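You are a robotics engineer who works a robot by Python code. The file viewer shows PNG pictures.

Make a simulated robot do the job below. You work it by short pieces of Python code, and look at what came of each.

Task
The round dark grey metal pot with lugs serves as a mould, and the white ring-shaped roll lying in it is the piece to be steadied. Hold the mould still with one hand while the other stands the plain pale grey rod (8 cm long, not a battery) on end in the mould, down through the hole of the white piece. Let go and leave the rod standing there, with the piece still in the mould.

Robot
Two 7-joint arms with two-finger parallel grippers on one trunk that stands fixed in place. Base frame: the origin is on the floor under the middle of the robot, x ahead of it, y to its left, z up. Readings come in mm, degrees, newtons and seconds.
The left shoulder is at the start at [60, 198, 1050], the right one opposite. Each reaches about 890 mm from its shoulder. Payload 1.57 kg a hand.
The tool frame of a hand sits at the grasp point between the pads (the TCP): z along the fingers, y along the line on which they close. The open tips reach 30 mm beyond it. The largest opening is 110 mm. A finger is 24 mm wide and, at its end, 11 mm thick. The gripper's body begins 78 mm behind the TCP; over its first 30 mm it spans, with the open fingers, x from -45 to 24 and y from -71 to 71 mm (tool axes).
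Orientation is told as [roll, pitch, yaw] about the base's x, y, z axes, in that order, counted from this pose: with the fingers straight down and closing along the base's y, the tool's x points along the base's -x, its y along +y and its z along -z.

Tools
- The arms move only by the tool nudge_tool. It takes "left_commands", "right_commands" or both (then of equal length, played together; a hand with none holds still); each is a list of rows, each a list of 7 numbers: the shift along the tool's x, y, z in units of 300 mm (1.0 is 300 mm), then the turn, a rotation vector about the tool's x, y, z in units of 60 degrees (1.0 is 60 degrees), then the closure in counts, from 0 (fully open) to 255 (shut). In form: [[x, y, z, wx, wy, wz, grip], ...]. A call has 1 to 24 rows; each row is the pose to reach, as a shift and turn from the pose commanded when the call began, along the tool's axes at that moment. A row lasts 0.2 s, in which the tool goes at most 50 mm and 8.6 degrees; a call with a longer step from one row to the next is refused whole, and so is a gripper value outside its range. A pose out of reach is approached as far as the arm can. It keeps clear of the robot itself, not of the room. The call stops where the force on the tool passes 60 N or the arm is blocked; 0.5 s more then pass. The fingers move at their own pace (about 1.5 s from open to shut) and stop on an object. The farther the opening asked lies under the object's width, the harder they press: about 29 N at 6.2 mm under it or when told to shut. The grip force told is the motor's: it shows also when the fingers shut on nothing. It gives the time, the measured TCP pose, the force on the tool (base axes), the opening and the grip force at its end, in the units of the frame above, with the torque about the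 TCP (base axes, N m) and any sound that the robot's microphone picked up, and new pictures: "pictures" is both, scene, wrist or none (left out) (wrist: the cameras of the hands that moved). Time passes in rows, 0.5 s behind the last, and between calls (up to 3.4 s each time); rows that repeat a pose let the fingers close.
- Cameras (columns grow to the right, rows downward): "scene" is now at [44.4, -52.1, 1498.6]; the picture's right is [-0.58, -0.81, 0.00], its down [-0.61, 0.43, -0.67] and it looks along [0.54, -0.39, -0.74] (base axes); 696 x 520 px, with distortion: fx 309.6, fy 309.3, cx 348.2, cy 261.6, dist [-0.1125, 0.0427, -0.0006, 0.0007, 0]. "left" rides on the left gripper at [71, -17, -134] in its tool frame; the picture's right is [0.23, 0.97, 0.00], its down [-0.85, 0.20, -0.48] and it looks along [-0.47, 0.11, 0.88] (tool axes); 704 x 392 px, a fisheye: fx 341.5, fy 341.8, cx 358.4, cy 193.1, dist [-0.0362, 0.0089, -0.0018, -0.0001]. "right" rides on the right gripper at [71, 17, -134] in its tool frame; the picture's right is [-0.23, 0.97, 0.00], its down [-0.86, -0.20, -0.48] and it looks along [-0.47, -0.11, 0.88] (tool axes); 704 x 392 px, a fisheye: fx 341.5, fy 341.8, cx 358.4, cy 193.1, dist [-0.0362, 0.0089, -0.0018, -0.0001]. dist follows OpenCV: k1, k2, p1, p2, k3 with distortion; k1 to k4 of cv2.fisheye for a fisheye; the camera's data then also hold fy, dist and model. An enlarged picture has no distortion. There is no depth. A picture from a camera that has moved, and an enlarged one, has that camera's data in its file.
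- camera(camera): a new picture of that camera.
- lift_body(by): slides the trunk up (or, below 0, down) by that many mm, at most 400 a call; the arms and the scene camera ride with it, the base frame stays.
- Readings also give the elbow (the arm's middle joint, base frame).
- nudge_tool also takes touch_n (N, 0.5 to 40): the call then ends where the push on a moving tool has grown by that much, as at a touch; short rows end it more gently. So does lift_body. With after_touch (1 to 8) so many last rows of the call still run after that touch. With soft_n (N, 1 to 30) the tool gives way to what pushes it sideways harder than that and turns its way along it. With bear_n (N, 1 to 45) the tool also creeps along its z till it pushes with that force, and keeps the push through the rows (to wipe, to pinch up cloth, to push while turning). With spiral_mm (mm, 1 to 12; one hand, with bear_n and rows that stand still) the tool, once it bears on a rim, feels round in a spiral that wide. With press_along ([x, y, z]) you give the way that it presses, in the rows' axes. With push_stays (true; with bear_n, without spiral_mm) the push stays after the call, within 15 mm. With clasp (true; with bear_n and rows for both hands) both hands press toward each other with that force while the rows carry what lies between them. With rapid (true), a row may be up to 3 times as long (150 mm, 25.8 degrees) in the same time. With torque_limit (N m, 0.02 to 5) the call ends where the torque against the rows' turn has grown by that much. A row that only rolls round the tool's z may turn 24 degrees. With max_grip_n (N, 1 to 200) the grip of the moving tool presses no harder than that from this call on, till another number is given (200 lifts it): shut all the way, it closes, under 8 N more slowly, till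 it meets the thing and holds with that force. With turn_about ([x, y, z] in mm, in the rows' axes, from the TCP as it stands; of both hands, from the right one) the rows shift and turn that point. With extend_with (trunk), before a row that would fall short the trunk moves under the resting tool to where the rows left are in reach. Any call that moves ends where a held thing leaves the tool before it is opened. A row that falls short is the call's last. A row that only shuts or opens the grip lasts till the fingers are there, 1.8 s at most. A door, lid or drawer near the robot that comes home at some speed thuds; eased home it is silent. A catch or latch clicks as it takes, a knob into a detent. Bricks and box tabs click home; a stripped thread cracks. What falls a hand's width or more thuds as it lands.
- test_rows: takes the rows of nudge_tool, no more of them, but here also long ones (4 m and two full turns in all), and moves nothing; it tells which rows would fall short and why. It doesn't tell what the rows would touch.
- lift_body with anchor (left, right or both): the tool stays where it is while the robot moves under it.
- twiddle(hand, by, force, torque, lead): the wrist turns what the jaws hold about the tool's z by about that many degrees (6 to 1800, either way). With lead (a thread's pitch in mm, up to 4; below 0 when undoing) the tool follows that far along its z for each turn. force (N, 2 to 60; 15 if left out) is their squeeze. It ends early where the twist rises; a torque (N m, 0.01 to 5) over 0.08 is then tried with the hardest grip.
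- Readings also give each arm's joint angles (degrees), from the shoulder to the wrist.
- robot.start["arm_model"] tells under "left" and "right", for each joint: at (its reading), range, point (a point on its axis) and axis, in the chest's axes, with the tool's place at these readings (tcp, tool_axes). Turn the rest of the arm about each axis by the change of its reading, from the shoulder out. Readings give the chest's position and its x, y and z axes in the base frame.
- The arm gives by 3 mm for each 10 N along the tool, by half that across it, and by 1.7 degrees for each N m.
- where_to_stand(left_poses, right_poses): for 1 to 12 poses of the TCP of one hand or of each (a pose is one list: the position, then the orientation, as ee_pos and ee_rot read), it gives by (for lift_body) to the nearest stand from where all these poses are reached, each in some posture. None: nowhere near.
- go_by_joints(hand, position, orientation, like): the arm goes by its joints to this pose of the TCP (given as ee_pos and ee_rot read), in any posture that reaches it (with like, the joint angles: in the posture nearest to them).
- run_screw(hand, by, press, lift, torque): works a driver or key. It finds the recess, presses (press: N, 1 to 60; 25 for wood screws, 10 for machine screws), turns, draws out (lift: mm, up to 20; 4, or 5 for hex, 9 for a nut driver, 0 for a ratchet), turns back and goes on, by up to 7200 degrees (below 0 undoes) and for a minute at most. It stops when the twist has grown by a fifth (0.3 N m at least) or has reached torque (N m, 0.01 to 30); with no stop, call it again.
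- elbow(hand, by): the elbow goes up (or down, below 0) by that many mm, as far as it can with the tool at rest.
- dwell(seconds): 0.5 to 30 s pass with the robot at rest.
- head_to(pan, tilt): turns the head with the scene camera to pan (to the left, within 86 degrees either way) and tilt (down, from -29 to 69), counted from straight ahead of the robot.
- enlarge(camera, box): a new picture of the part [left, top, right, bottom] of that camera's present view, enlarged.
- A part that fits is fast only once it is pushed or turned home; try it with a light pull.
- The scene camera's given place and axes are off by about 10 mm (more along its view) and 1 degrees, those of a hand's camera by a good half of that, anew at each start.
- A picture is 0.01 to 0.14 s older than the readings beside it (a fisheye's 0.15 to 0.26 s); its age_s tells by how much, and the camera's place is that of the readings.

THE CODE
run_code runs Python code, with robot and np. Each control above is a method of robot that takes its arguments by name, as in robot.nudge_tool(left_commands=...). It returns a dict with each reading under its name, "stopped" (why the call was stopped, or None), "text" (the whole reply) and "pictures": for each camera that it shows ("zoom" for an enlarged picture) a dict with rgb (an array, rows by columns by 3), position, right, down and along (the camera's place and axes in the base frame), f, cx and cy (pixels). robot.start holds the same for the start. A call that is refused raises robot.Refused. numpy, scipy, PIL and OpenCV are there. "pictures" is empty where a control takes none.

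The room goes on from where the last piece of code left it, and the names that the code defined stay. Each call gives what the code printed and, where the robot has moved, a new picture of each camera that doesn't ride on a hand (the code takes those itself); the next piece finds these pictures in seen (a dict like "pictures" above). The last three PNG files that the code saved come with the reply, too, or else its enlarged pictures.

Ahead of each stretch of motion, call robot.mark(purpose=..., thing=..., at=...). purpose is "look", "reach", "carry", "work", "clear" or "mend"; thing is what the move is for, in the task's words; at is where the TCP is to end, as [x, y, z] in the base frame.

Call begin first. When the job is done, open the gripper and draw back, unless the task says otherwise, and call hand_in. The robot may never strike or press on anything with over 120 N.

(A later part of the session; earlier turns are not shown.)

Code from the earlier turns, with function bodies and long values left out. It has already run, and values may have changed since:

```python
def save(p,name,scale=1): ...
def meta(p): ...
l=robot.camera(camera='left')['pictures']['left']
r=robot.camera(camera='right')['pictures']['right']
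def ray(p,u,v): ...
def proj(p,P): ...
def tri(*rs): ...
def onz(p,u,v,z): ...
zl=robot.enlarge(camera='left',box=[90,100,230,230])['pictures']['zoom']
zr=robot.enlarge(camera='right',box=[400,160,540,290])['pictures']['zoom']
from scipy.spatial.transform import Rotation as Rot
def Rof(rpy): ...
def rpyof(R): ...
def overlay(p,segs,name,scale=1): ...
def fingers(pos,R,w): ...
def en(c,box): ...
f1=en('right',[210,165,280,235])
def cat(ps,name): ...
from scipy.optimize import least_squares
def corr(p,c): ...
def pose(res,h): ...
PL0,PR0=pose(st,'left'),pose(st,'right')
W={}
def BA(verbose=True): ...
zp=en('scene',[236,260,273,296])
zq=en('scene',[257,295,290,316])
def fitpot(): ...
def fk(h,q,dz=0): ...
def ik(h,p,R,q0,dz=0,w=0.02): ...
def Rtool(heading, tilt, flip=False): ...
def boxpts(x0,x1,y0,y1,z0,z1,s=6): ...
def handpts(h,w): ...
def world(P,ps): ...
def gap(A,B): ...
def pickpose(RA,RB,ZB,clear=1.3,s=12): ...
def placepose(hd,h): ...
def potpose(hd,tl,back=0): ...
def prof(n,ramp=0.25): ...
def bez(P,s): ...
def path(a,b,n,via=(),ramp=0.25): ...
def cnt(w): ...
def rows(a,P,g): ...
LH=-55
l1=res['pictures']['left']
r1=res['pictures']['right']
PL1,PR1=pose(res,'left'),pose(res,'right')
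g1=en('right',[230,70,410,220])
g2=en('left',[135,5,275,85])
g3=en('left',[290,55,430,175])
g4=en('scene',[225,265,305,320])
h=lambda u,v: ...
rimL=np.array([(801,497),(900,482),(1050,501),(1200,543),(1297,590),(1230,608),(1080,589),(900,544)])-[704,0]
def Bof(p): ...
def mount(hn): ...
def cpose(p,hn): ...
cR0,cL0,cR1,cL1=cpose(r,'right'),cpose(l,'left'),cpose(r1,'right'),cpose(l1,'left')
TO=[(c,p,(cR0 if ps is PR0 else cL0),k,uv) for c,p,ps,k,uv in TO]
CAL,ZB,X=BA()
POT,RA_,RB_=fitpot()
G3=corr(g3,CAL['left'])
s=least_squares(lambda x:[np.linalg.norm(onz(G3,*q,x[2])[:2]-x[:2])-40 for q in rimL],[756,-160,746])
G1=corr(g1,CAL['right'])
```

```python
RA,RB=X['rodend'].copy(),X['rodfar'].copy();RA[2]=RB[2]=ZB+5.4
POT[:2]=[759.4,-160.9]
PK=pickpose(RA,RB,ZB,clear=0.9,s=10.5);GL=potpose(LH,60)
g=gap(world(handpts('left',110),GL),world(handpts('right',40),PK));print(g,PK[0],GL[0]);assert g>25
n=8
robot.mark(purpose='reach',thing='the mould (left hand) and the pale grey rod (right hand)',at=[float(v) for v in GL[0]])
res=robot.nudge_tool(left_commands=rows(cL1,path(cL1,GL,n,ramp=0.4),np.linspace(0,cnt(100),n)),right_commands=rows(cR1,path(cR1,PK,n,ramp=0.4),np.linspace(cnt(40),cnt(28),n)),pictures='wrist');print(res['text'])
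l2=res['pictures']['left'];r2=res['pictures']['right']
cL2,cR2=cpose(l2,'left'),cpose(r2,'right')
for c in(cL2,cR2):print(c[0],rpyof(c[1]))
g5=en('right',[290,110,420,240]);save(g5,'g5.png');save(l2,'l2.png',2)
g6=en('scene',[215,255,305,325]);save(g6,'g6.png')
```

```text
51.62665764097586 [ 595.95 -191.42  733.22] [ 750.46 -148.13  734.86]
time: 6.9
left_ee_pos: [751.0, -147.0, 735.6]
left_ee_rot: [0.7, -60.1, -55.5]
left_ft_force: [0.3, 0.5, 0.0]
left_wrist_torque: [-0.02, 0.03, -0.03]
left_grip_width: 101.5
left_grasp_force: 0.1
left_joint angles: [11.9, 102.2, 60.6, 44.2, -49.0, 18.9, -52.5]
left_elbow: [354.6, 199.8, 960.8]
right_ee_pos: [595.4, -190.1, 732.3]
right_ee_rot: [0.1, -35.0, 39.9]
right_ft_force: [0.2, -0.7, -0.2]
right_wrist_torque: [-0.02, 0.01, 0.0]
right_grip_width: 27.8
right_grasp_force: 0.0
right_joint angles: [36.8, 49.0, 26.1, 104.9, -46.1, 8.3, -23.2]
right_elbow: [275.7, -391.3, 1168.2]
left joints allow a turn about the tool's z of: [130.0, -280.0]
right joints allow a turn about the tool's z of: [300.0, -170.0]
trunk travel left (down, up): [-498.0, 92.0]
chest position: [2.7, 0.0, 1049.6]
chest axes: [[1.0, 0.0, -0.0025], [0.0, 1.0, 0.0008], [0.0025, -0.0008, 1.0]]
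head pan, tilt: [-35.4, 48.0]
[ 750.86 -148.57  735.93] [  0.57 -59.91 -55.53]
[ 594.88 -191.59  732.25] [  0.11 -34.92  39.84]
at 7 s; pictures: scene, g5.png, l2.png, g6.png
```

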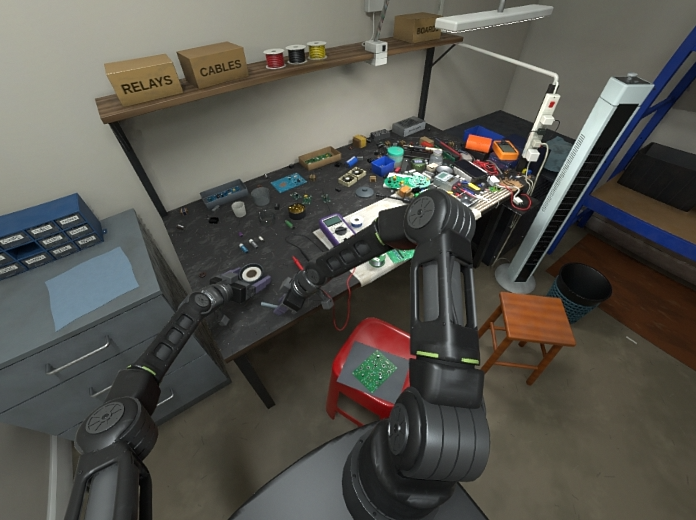

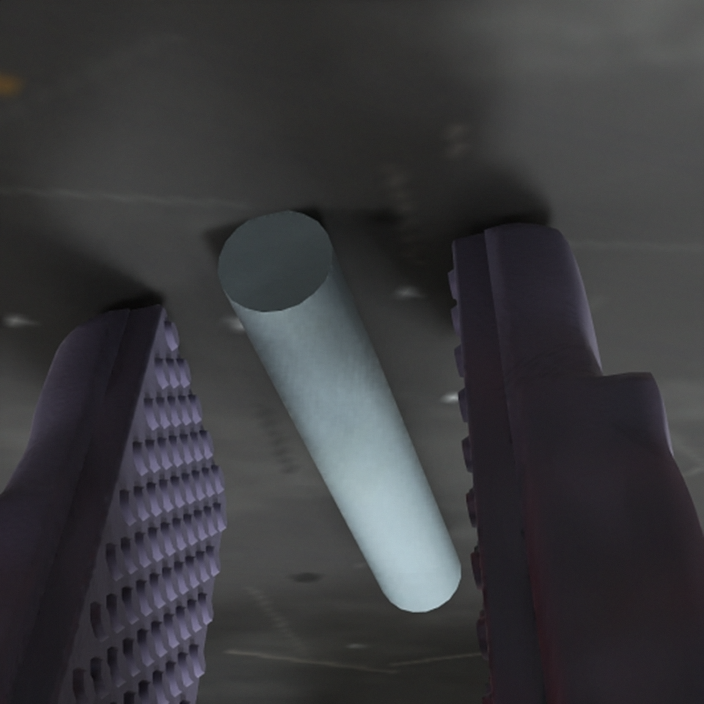

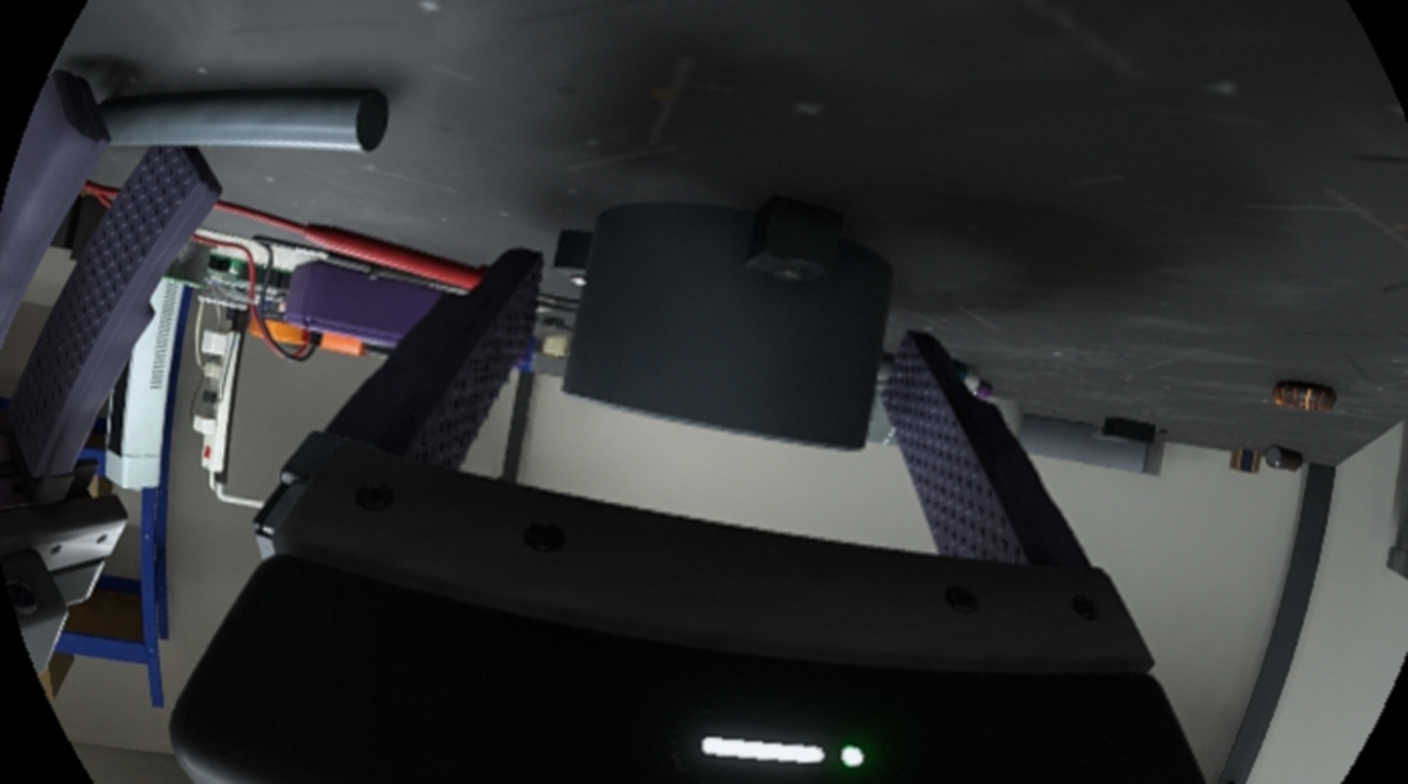

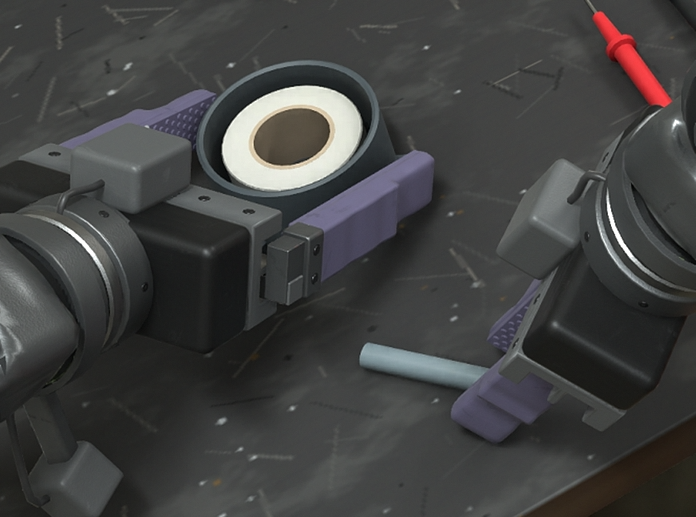

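```python
robot.mark(purpose='reach',thing='grip the mould (left hand) and the pale grey rod (right hand)',at=[float(v) for v in PK[0]])
GLc=cnt(73)
res=robot.nudge_tool(left_commands=[[0,0,0,0,0,0,GLc]],right_commands=[[0,0,0,0,0,0,255]],pictures='wrist');print(res['text'])
l3=res['pictures']['left'];r3=res['pictures']['right']
cL3,cR3=cpose(l3,'left'),cpose(r3,'right')
for c in(cL3,cR3):print(c[0],rpyof(c[1]))
g7=en('right',[290,110,420,240]);save(g7,'g7.png');save(l3,'l3.png',2)
g8=en('scene',[215,255,305,325]);save(g8,'g8.png')
```

```text
time: 8.7
left_ee_pos: [750.1, -147.0, 736.5]
left_ee_rot: [0.6, -59.8, -55.5]
left_ft_force: [-0.6, 0.7, 1.7]
left_mean force: [0.25, 0.02, 0.29]
left_wrist_torque: [-0.18, 0.07, -0.09]
left_grip_width: 79.3
left_grasp_force: 28.6
left_joint angles: [12.0, 102.0, 60.3, 44.5, -49.0, 18.8, -52.1]
left_elbow: [359.3, 199.4, 960.7]
right_ee_pos: [595.3, -190.1, 732.4]
right_ee_rot: [0.2, -35.0, 39.9]
right_ft_force: [-0.2, 0.8, -0.1]
right_mean force: [0.05, 0.05, 0.03]
right_wrist_torque: [0.02, -0.02, 0.0]
right_grip_width: 10.5
right_grasp_force: 28.5
right_joint angles: [36.9, 49.1, 26.3, 104.9, -46.0, 8.4, -23.3]
right_elbow: [272.7, -391.5, 1166.8]
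left joints allow a turn about the tool's z of: [130.0, -280.0]
right joints allow a turn about the tool's z of: [300.0, -170.0]
trunk travel left (down, up): [-498.0, 92.0]
chest position: [2.6, 0.1, 1049.6]
chest axes: [[1.0, 0.0, -0.0024], [0.0, 1.0, 0.0008], [0.0024, -0.0008, 1.0]]
head pan, tilt: [-35.4, 48.0]
[ 750.49 -147.44  735.51] [  0.5  -59.94 -55.45]
[ 594.74 -191.72  732.36] [  0.19 -34.94  39.79]
at 9 s; pictures: scene, g7.png, l3.png, g8.png
```

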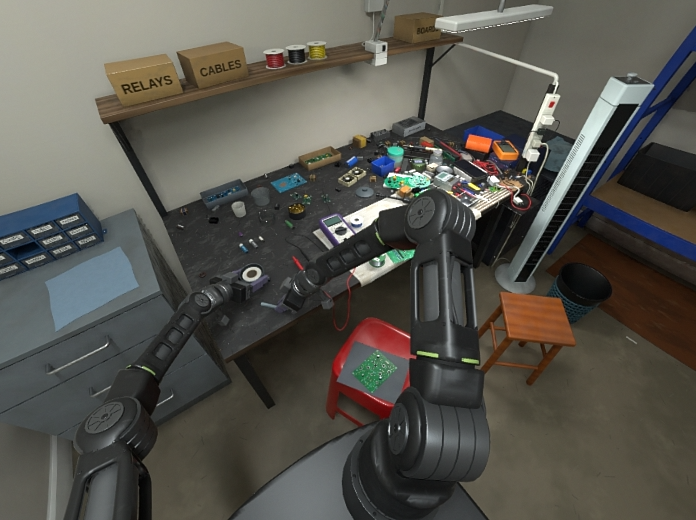

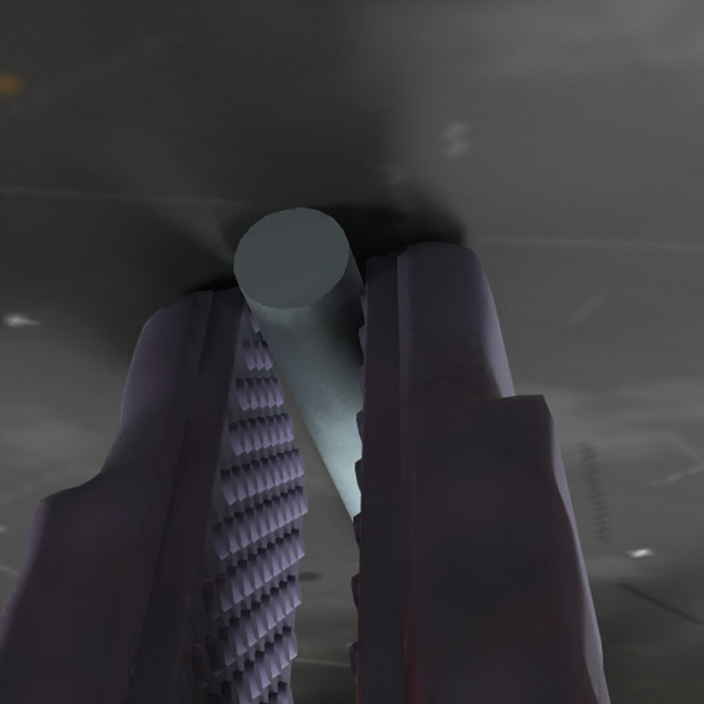

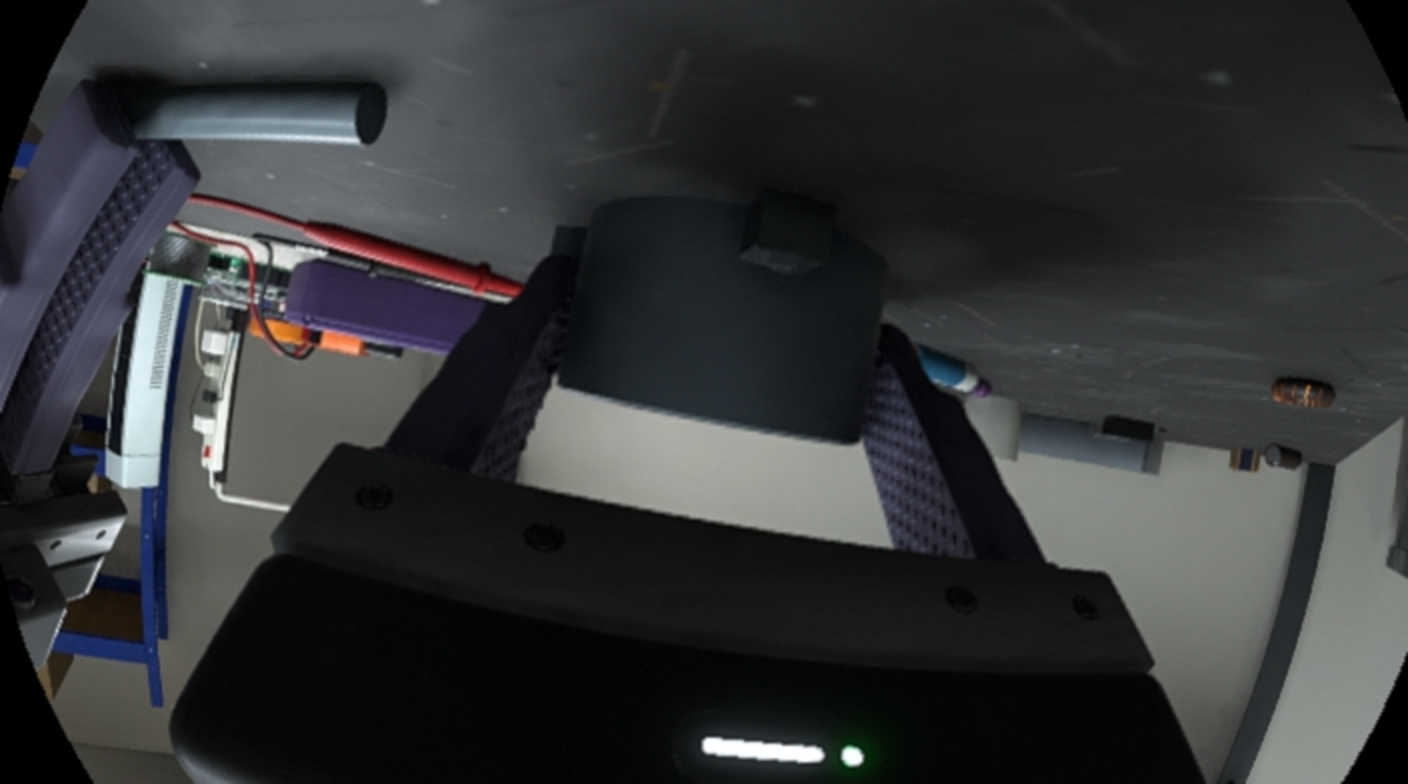

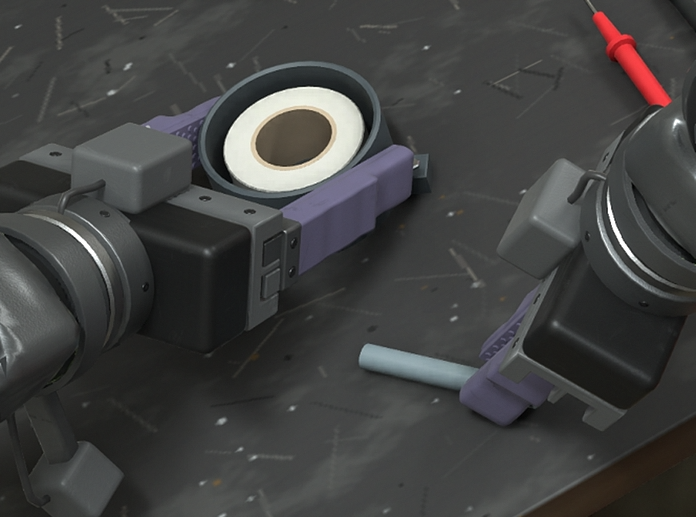

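```python
G7=corr(g7,CAL['right'])
def inplane(p,uv,ps):
    o,d=ray(p,*uv);o=ps[1].T@(o-ps[0]);d=ps[1].T@d;return o-d*o[1]/d[1]
a=onz(G7,292,258,ZB+5.4);top_t=cR3[1].T@(a-cR3[0]);print(top_t);top_t[1]=0
dd=cR3[1][:,2].copy();dd[2]=0;dd/=np.linalg.norm(dd);ax_t=cR3[1].T@dd;ax_t[1]=0;bot_t=top_t+80*ax_t;print(bot_t)
sh=onz(corr(g8,CAL['scene']),294,138,ZB+38)-onz(corr(g6,CAL['scene']),292,137,ZB+38);print(sh,onz(corr(g8,CAL['scene']),294,138,ZB+38))
POT[:2]=[759.0,-161.6]
RH=48
HV=placepose(RH,56)
rv=Rot.from_matrix(cR3[1].T@HV[1]).as_rotvec(degrees=True);print(rv,np.linalg.norm(rv),HV[0])
v=np.array([0.0,.35,.75]+[1]*19+[.75,.35]);sr=np.cumsum(v)/v.sum();print(np.linalg.norm(rv)/v.sum())
sp=prof(24,0.12)
ctrl=[cR3[0],cR3[0]+[-20,-30,120],HV[0]+[-55,-60,25],HV[0]]
PC=[(bez(ctrl,s),cR3[1]@Rot.from_rotvec(rv*t,degrees=True).as_matrix()) for s,t in zip(sp,sr)]
Lw=world(handpts('left',80),cL3);potw=np.array([[POT[0]+rr*np.cos(t),POT[1]+rr*np.sin(t),ZB+45] for t in np.linspace(0,6.28,40) for rr in(20,40)])
rodp=np.linspace(top_t,bot_t,20)
for ps in PC:
    H=world(handpts('right',11),ps);Rw=world(rodp,ps)
    print(ps[0],'hand-left',round(gap(Lw,H)),'rod-left',round(gap(Lw,Rw)-5.5),'rod-pot',round(gap(potw,Rw)),'z',round(H[:,2].min()-ZB),round(Rw[:,2].min()-ZB-5.4))
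rC=rows(cR3,PC,255);print(robot.test_rows(right_commands=rC)['text'])
```

```text
[17.83  1.06 19.38]
[-47.76   0.    65.2 ]
[-0.93 -0.46  0.  ] [ 758.52 -161.23  738.86]
[-30.29   8.53 171.3 ] 174.16189820309242 [ 741.59 -180.93  836.38]
8.21518387750436
[ 594.28 -192.46  735.3 ] hand-left 68 rod-left 39 rod-pot 77 z 3 3
[ 593.19 -194.65  743.84] hand-left 65 rod-left 33 rod-pot 73 z 11 11
[ 592.39 -198.18  757.2 ] hand-left 63 rod-left 25 rod-pot 67 z 23 24
[ 592.95 -202.04  771.27] hand-left 62 rod-left 21 rod-pot 62 z 36 37
[ 594.97 -205.65  783.97] hand-left 61 rod-left 23 rod-pot 59 z 48 48
[ 598.33 -208.96  795.36] hand-left 59 rod-left 23 rod-pot 58 z 58 57
[ 602.92 -211.93  805.47] hand-left 56 rod-left 25 rod-pot 57 z 68 64
[ 608.62 -214.51  814.37] hand-left 52 rod-left 29 rod-pot 57 z 77 70
[ 615.3  -216.65  822.1 ] hand-left 49 rod-left 34 rod-pot 57 z 86 75
[ 622.84 -218.33  828.7 ] hand-left 47 rod-left 38 rod-pot 57 z 93 78
[ 631.13 -219.48  834.24] hand-left 45 rod-left 41 rod-pot 56 z 100 80
[ 640.04 -220.08  838.74] hand-left 42 rod-left 43 rod-pot 54 z 104 81
[ 649.46 -220.07  842.28] hand-left 41 rod-left 44 rod-pot 52 z 107 80
[ 659.26 -219.41  844.89] hand-left 43 rod-left 43 rod-pot 49 z 109 80
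[ 669.33 -218.06  846.62] hand-left 43 rod-left 43 rod-pot 46 z 110 78
[ 679.53 -215.97  847.52] hand-left 40 rod-left 43 rod-pot 41 z 111 76
[ 689.77 -213.1   847.65] hand-left 40 rod-left 40 rod-pot 36 z 112 73
[ 699.9  -209.41  847.04] hand-left 42 rod-left 37 rod-pot 31 z 112 70
[ 709.82 -204.86  845.76] hand-left 44 rod-left 34 rod-pot 27 z 112 67
[ 719.41 -199.39  843.84] hand-left 46 rod-left 32 rod-pot 25 z 111 63
[ 728.53 -192.97  841.34] hand-left 46 rod-left 32 rod-pot 20 z 110 59
[ 735.99 -186.59  838.73] hand-left 46 rod-left 34 rod-pot 19 z 109 56
[ 740.23 -182.4   836.99] hand-left 46 rod-left 36 rod-pot 23 z 108 54
[ 741.59 -180.93  836.38] hand-left 46 rod-left 37 rod-pot 24 z 108 54
every row is in reach
at 9 s; pictures: scene
```

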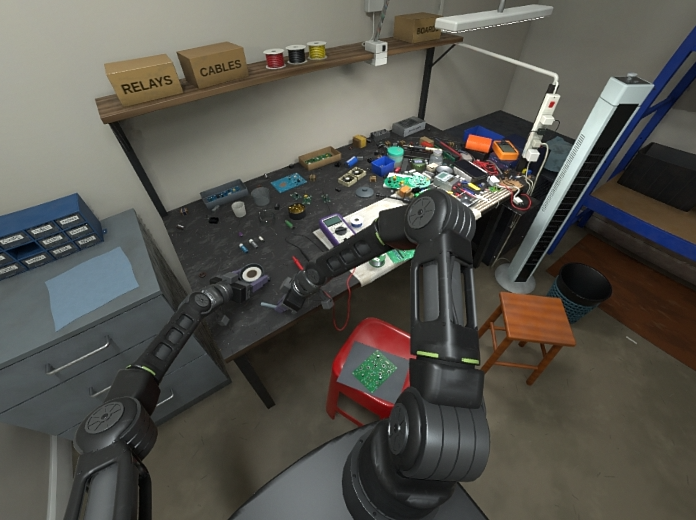

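```python
robot.mark(purpose='carry',thing='the pale grey rod',at=[float(v) for v in HV[0]])
res=robot.nudge_tool(right_commands=rC,pictures='wrist');print(res['text'])
r4=robot.camera(camera='right')['pictures']['right'];l4=robot.camera(camera='left')['pictures']['left']
cR4=cpose(r4,'right');print(cR4[0],HV[0],Rot.from_matrix(cR4[1]@HV[1].T).as_rotvec(degrees=True))
g9=en('right',[270,100,450,280]);g10=en('left',[290,170,410,290]);cat([g9,g10],'g9.png')
g11=en('scene',[215,235,285,295]);save(g11,'g11.png',2)
```

```text
time: 14.0
left_ee_pos: [750.5, -147.2, 736.5]
left_ee_rot: [0.7, -60.0, -55.5]
left_ft_force: [0.5, -1.1, 0.5]
left_wrist_torque: [0.09, 0.05, 0.04]
left_grip_width: 79.3
left_grasp_force: 28.0
left_joint angles: [12.0, 102.1, 60.3, 44.5, -49.0, 18.8, -52.2]
left_elbow: [359.3, 199.4, 960.7]
right_ee_pos: [742.0, -178.7, 836.4]
right_ee_rot: [0.3, 55.1, -131.4]
right_ft_force: [-0.1, 0.6, 0.1]
right_wrist_torque: [-0.02, 0.02, 0.01]
right_grip_width: 10.5
right_grasp_force: 28.9
right_joint angles: [30.4, 58.6, 26.6, 70.6, 22.1, 29.9, 87.0]
right_elbow: [308.4, -363.6, 1131.2]
right joints allow a turn about the tool's z of: [100.0, -310.0]
trunk travel left (down, up): [-498.0, 92.0]
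chest position: [2.9, 0.0, 1049.6]
chest axes: [[1.0, 0.0, -0.0026], [0.0, 1.0, 0.0008], [0.0026, -0.0008, 1.0]]
head pan, tilt: [-35.4, 48.0]
[ 741.96 -181.01  837.59] [ 741.59 -180.93  836.38] [-0.03 -0.24  0.24]
at 14 s; pictures: scene, g9.png, g11.png
```

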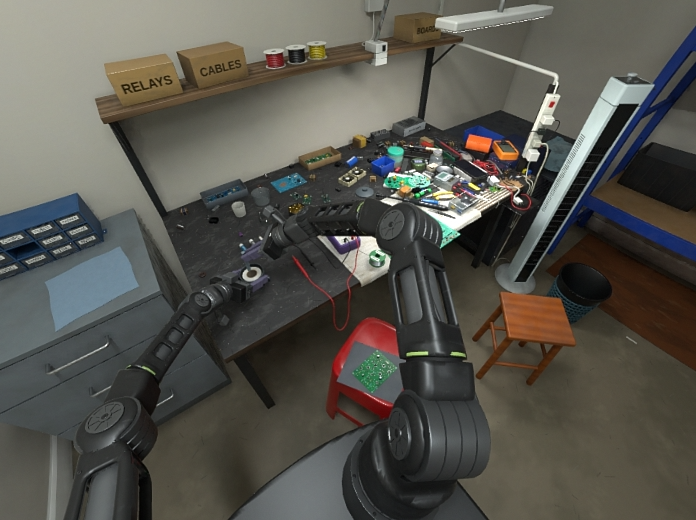

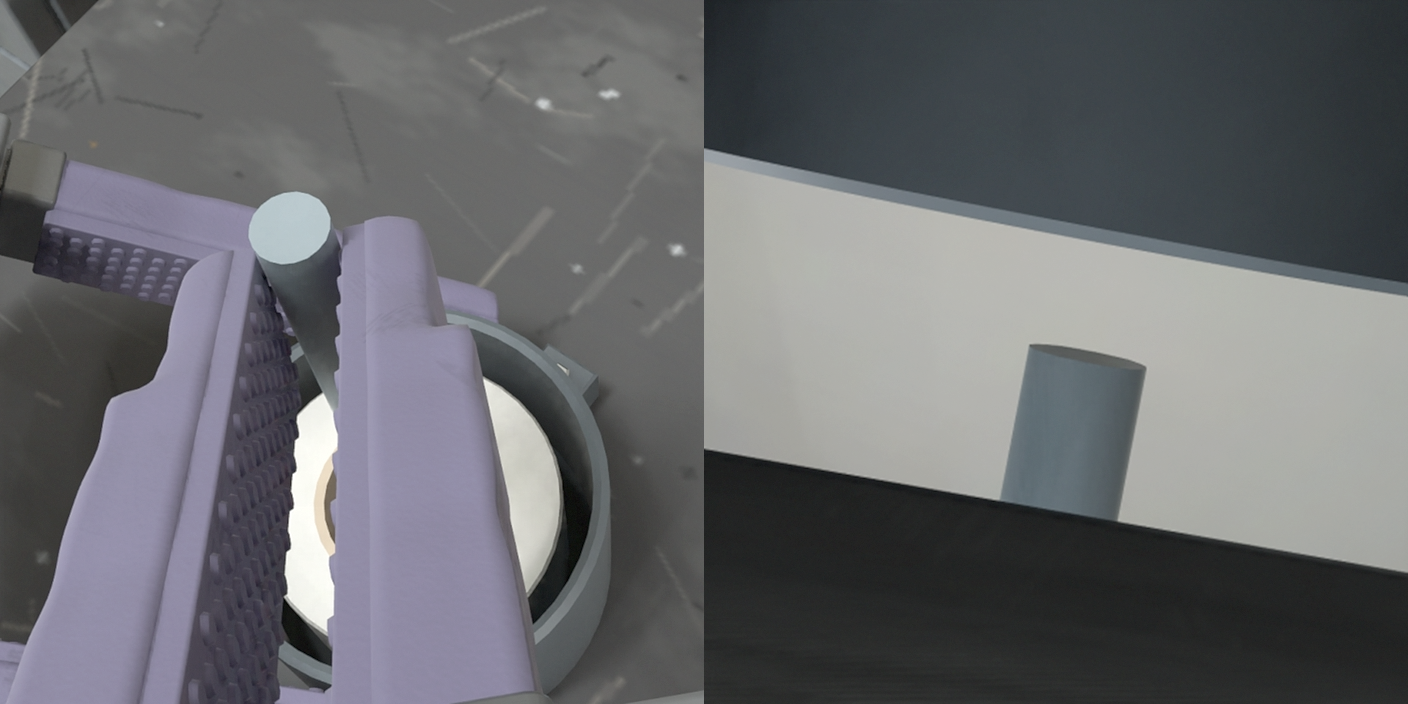

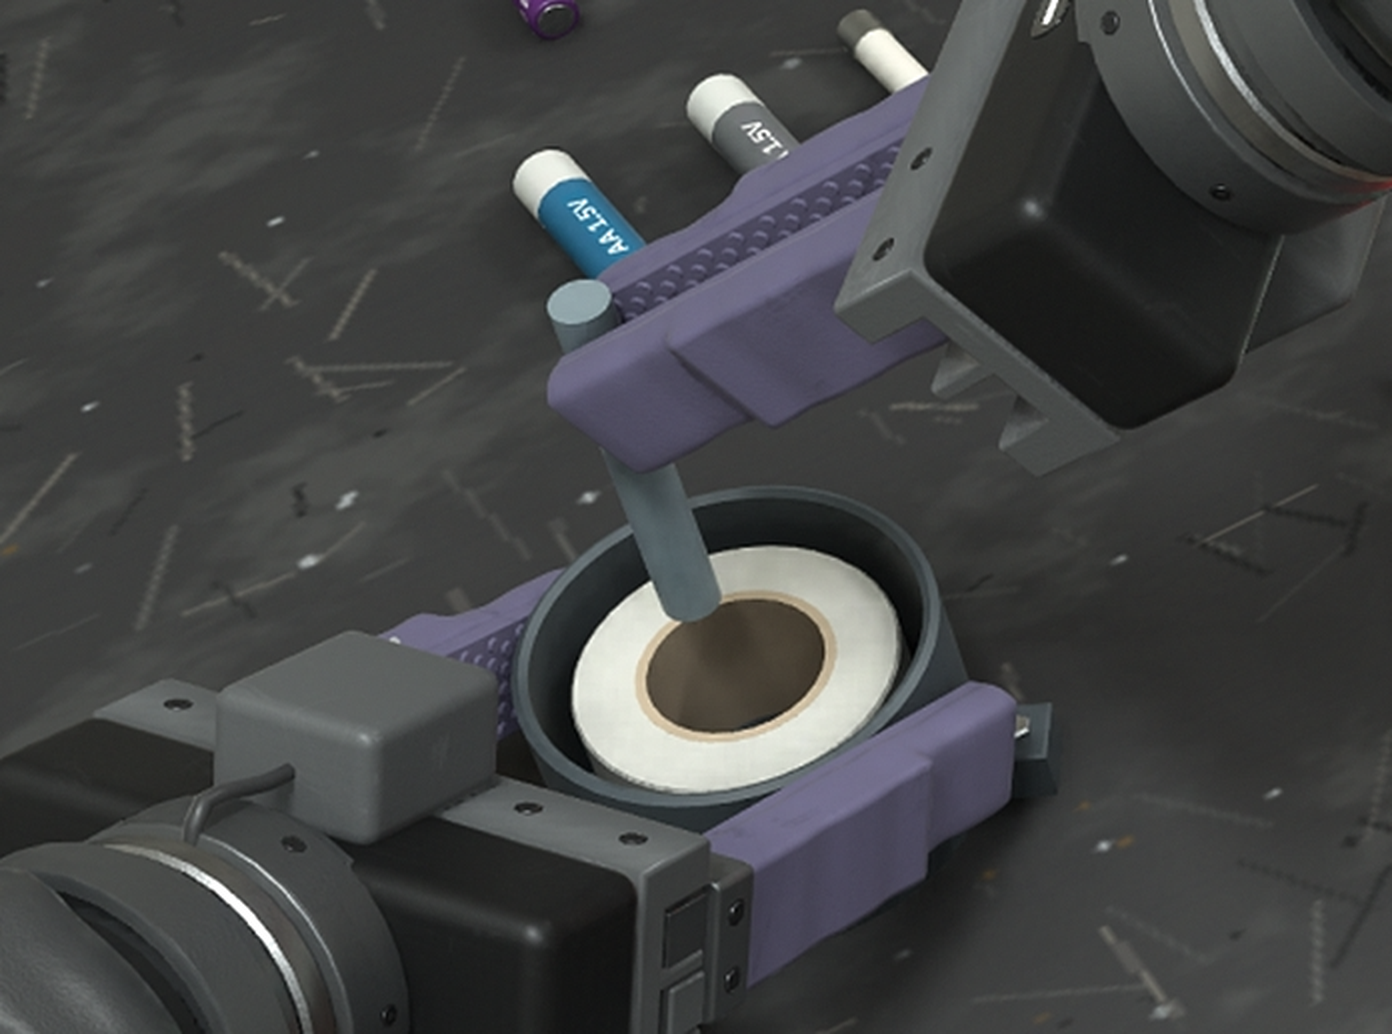

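```python
G9,G10,G11=corr(g9,CAL['right']),corr(g10,CAL['left']),corr(g11,CAL['scene'])
T=tri(ray(G9,290,228),ray(G11,*h(579,302)));Bm=tri(ray(G10,1087-704,357),ray(G11,*h(691,599)))
print(T,Bm,world(np.array([top_t,bot_t]),cR4),inplane(G9,(290,228),cR4),inplane(G7,(292,258),cR3))
def lean(p,a,b):
    n=np.cross(ray(p,*a)[1],ray(p,*b)[1]);n/=np.linalg.norm(n);return round(np.degrees(np.arcsin(n[2])),2),n
print('scene',lean(G11,h(579,302),h(691,599)))
print('left',lean(G10,(1001-704,500),(1029-704,346)),lean(G10,(1119-704,519),(1146-704,368)))
print('hole',onz(G11,*h(736,666),ZB+38))
```

```text
(array([ 761.65, -159.63,  837.34]), [0.5, 0.5]) (array([ 762.41, -158.77,  757.15]), [0.0, 0.0]) [[ 759.33 -161.53  841.14]
 [ 759.6  -161.64  761.14]] [14.81  0.   26.78] [14.97  0.   26.64]
scene (np.float64(0.49), array([0.15, 0.99, 0.01]))
left (np.float64(-0.42), array([ 0.77,  0.64, -0.01])) (np.float64(-0.52), array([ 0.73,  0.68, -0.01]))
hole [ 759.07 -161.48  738.86]
at 14 s; pictures: none, as the robot has not moved
```

```python
dz=np.cumsum([3,5,5,5,5,5,5,5,4.5,3.5,2,1.2]+[0.7]*12);print(dz)
lat=np.array([-2.8,-2.3,0])
PD=[(cR4[0]+lat*min(1,(i+1)/4)-[0,0,z],cR4[1]) for i,z in enumerate(dz)]
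robot.mark(purpose='carry',thing='the pale grey rod, down through the hole of the white piece',at=[float(v) for v in cR4[0]+lat-[0,0,53]])
res=robot.nudge_tool(right_commands=rows(cR4,PD,255),touch_n=2.0,pictures='wrist');print(res['text'])
r5=robot.camera(camera='right')['pictures']['right']
cR5=cpose(r5,'right');print(cR5[0],cR5[0]-cR4[0],Rot.from_matrix(cR5[1]@HV[1].T).as_rotvec(degrees=True))
g12=en('right',[270,100,450,280]);g13=en('left',[290,170,410,290]);cat([g12,g13],'g9.png')
g14=en('scene',[215,240,285,300]);save(g14,'g11.png',2)
```

```text
[ 3.   8.  13.  18.  23.  28.  33.  38.  42.5 46.  48.  49.2 49.9 50.6
 51.3 52.  52.7 53.4 54.1 54.8 55.5 56.2 56.9 57.6]
time: 18.9
left_ee_pos: [750.5, -147.2, 736.5]
left_ee_rot: [0.5, -60.0, -55.4]
left_ft_force: [-0.1, 0.0, 2.0]
left_wrist_torque: [-0.05, -0.28, -0.02]
left_grip_width: 79.3
left_grasp_force: 28.2
left_joint angles: [12.0, 102.1, 60.4, 44.5, -49.0, 18.8, -52.3]
left_elbow: [354.8, 198.1, 962.7]
right_ee_pos: [740.5, -181.8, 781.4]
right_ee_rot: [0.5, 55.0, -131.4]
right_ft_force: [-0.3, 0.0, 0.4]
right_wrist_torque: [0.01, -0.07, 0.0]
right_grip_width: 10.5
right_grasp_force: 29.2
right_joint angles: [32.5, 65.4, 27.4, 67.7, 22.5, 28.5, 81.6]
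right_elbow: [316.9, -367.1, 1093.4]
right joints allow a turn about the tool's z of: [110.0, -300.0]
trunk travel left (down, up): [-498.0, 92.0]
chest position: [2.9, 0.0, 1049.6]
chest axes: [[1.0, 0.0, -0.0026], [0.0, 1.0, 0.0008], [0.0026, -0.0008, 1.0]]
head pan, tilt: [-35.4, 48.0]
stopped in row 22 (right hand): the force on the tool changed by as much as was asked; the commanded pose now lies on the row's line, as far along as the tool got
[ 740.02 -183.37  783.6 ] [ -1.93  -2.36 -53.99] [ 0.01 -0.35  0.16]
at 19 s; pictures: scene, g9.png, g11.png
```

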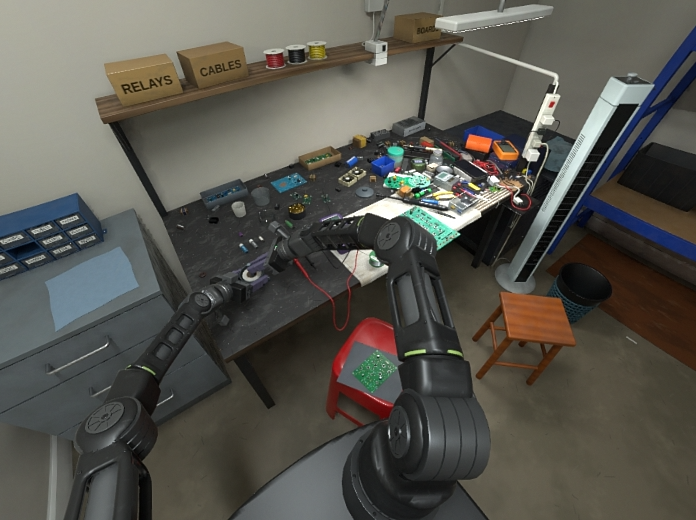

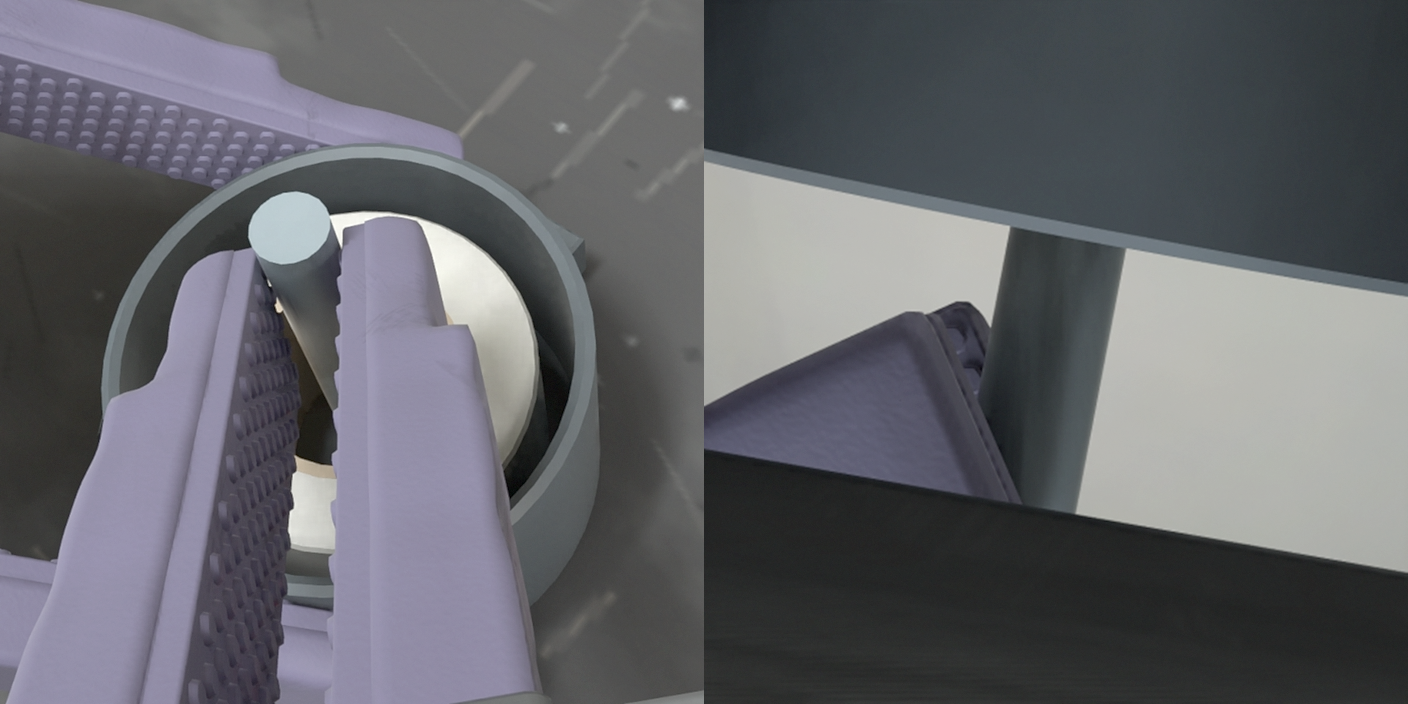

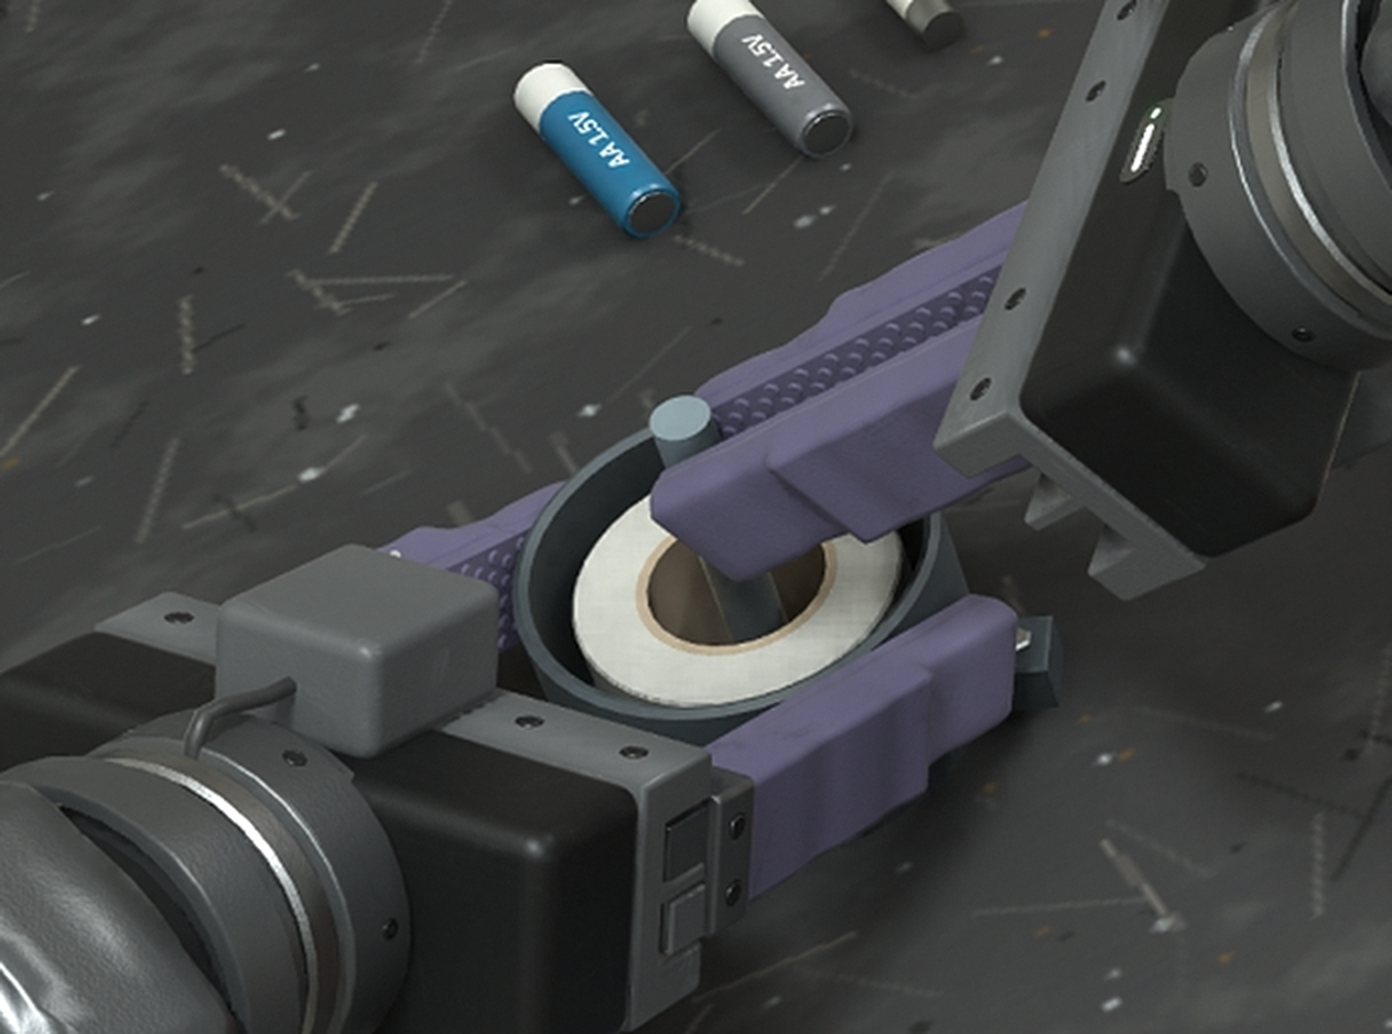

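```python
endR=(cR5[0]-cR5[1][:,2]*115+[0,0,35],cR5[1])
robot.mark(purpose='clear',thing='the pale grey rod',at=[float(v) for v in endR[0]])
rw=[[0,0,0,0,0,0,cnt(28)]]+rows(cR5,path(cR5,endR,8,[cR5[0]-cR5[1][:,2]*60],ramp=0.4),cnt(28))
res=robot.nudge_tool(right_commands=rw,pictures='wrist');print(res['text'])
g15=en('right',[270,40,450,220]);g16=en('left',[290,170,410,290]);cat([g15,g16],'g9.png')
g17=en('scene',[215,240,285,300]);save(g17,'g11.png',1)
```

```text
time: 21.5
left_ee_pos: [750.6, -147.3, 736.5]
left_ee_rot: [0.6, -60.0, -55.4]
left_ft_force: [1.8, -0.4, 1.1]
left_wrist_torque: [-0.15, 0.01, 0.04]
left_grip_width: 79.3
left_grasp_force: 28.6
left_joint angles: [11.9, 102.2, 60.5, 44.4, -49.0, 18.8, -52.3]
left_elbow: [354.8, 198.1, 962.7]
right_ee_pos: [677.8, -252.8, 886.8]
right_ee_rot: [0.2, 55.1, -131.6]
right_ft_force: [-0.1, 0.1, 0.3]
right_wrist_torque: [-0.02, 0.03, 0.01]
right_grip_width: 28.0
right_grasp_force: 0.1
right_joint angles: [43.0, 44.0, 30.3, 85.2, 26.0, 34.3, 81.6]
right_elbow: [248.7, -404.0, 1184.1]
right joints allow a turn about the tool's z of: [110.0, -310.0]
trunk travel left (down, up): [-498.0, 92.0]
chest position: [2.7, -0.1, 1049.6]
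chest axes: [[1.0, 0.0, -0.0024], [0.0, 1.0, 0.001], [0.0024, -0.001, 1.0]]
head pan, tilt: [-35.4, 48.0]
at 22 s; pictures: scene, g9.png, g11.png
```

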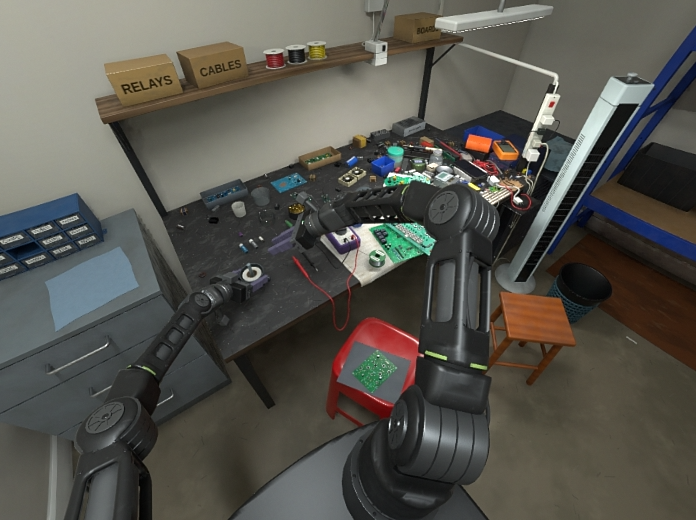

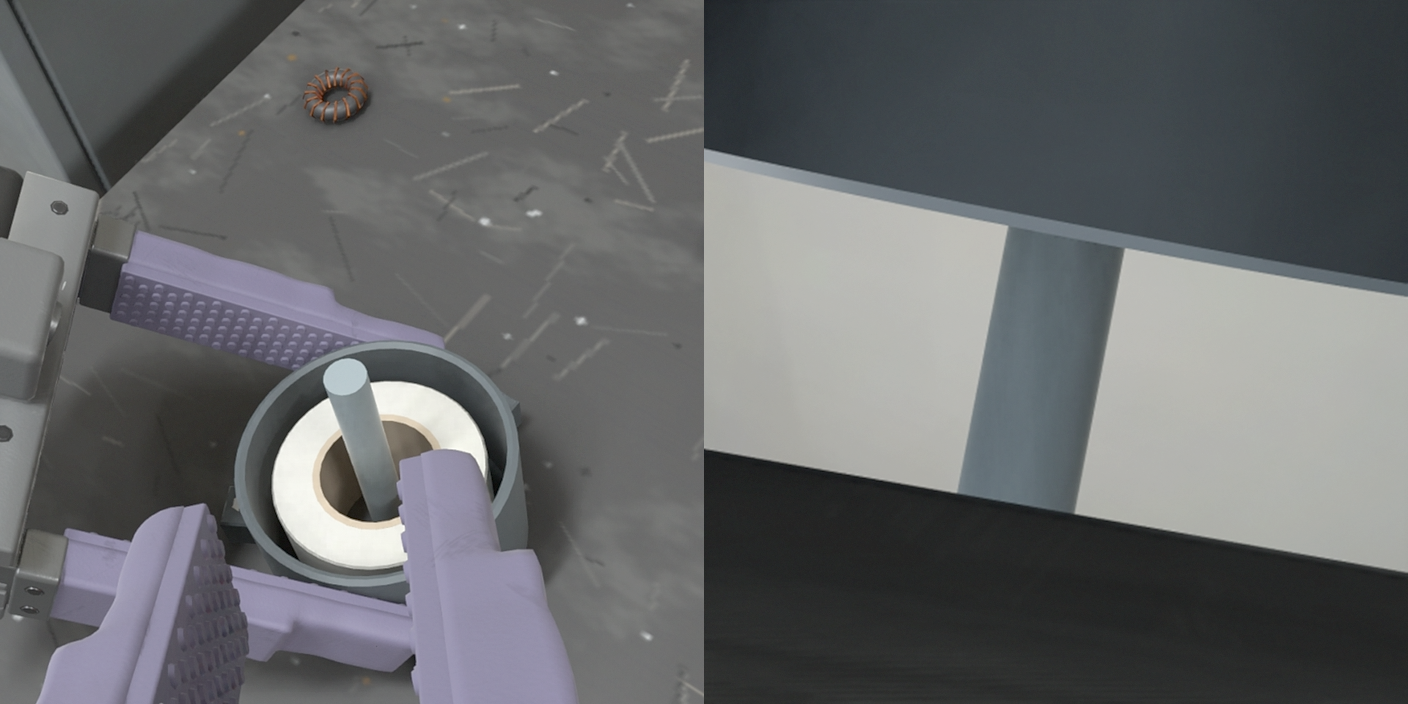

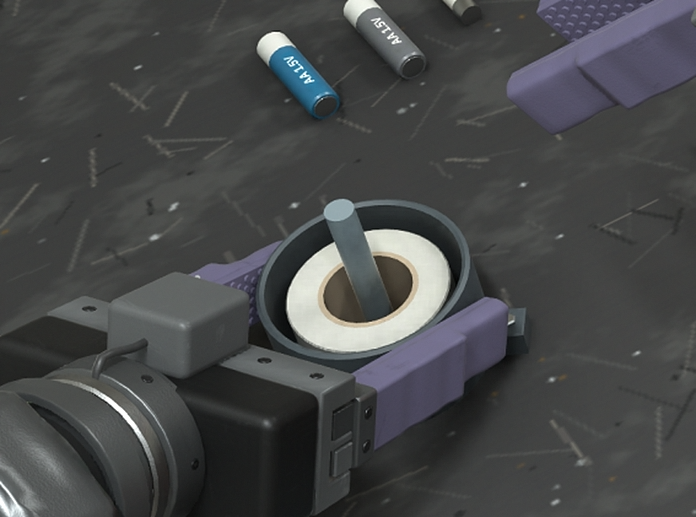

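```python
cL5=cpose(g16,'left')
endL=(cL5[0]-cL5[1][:,2]*145+[0,0,40],cL5[1])
robot.mark(purpose='clear',thing='the mould',at=[float(v) for v in endL[0]])
rw=[[0,0,0,0,0,0,0]]+rows(cL5,path(cL5,endL,9,[cL5[0]-cL5[1][:,2]*70],ramp=0.4),0)
res=robot.nudge_tool(left_commands=rw,pictures='wrist');print(res['text'])
g18=en('right',[310,100,420,210]);g19=en('left',[300,0,470,170]);cat([g18,g19],'g9.png')
g20=en('scene',[215,225,325,325]);save(g20,'g11.png',1)
```

```text
time: 24.8
left_ee_pos: [676.9, -45.1, 849.5]
left_ee_rot: [0.5, -60.0, -55.4]
left_ft_force: [0.1, 0.2, 0.5]
left_wrist_torque: [-0.02, 0.03, -0.01]
left_grip_width: 110.1
left_grasp_force: 0.1
left_joint angles: [29.1, 67.2, 47.9, 90.4, -46.2, 7.2, -33.0]
left_elbow: [326.5, 346.0, 1100.7]
right_ee_pos: [677.6, -250.6, 884.9]
right_ee_rot: [0.2, 55.1, -131.6]
right_ft_force: [-0.1, -0.2, -0.4]
right_wrist_torque: [0.01, 0.01, -0.02]
right_grip_width: 28.0
right_grasp_force: 0.1
right_joint angles: [42.9, 44.1, 30.3, 85.1, 25.9, 34.3, 81.6]
right_elbow: [243.9, -407.4, 1184.3]
left joints allow a turn about the tool's z of: [160.0, -310.0]
trunk travel left (down, up): [-498.0, 92.0]
chest position: [2.6, 0.3, 1049.6]
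chest axes: [[1.0, 0.0, -0.0024], [0.0, 1.0, 0.0006], [0.0024, -0.0006, 1.0]]
head pan, tilt: [-35.4, 48.0]
at 25 s; pictures: scene, g9.png, g11.png
```

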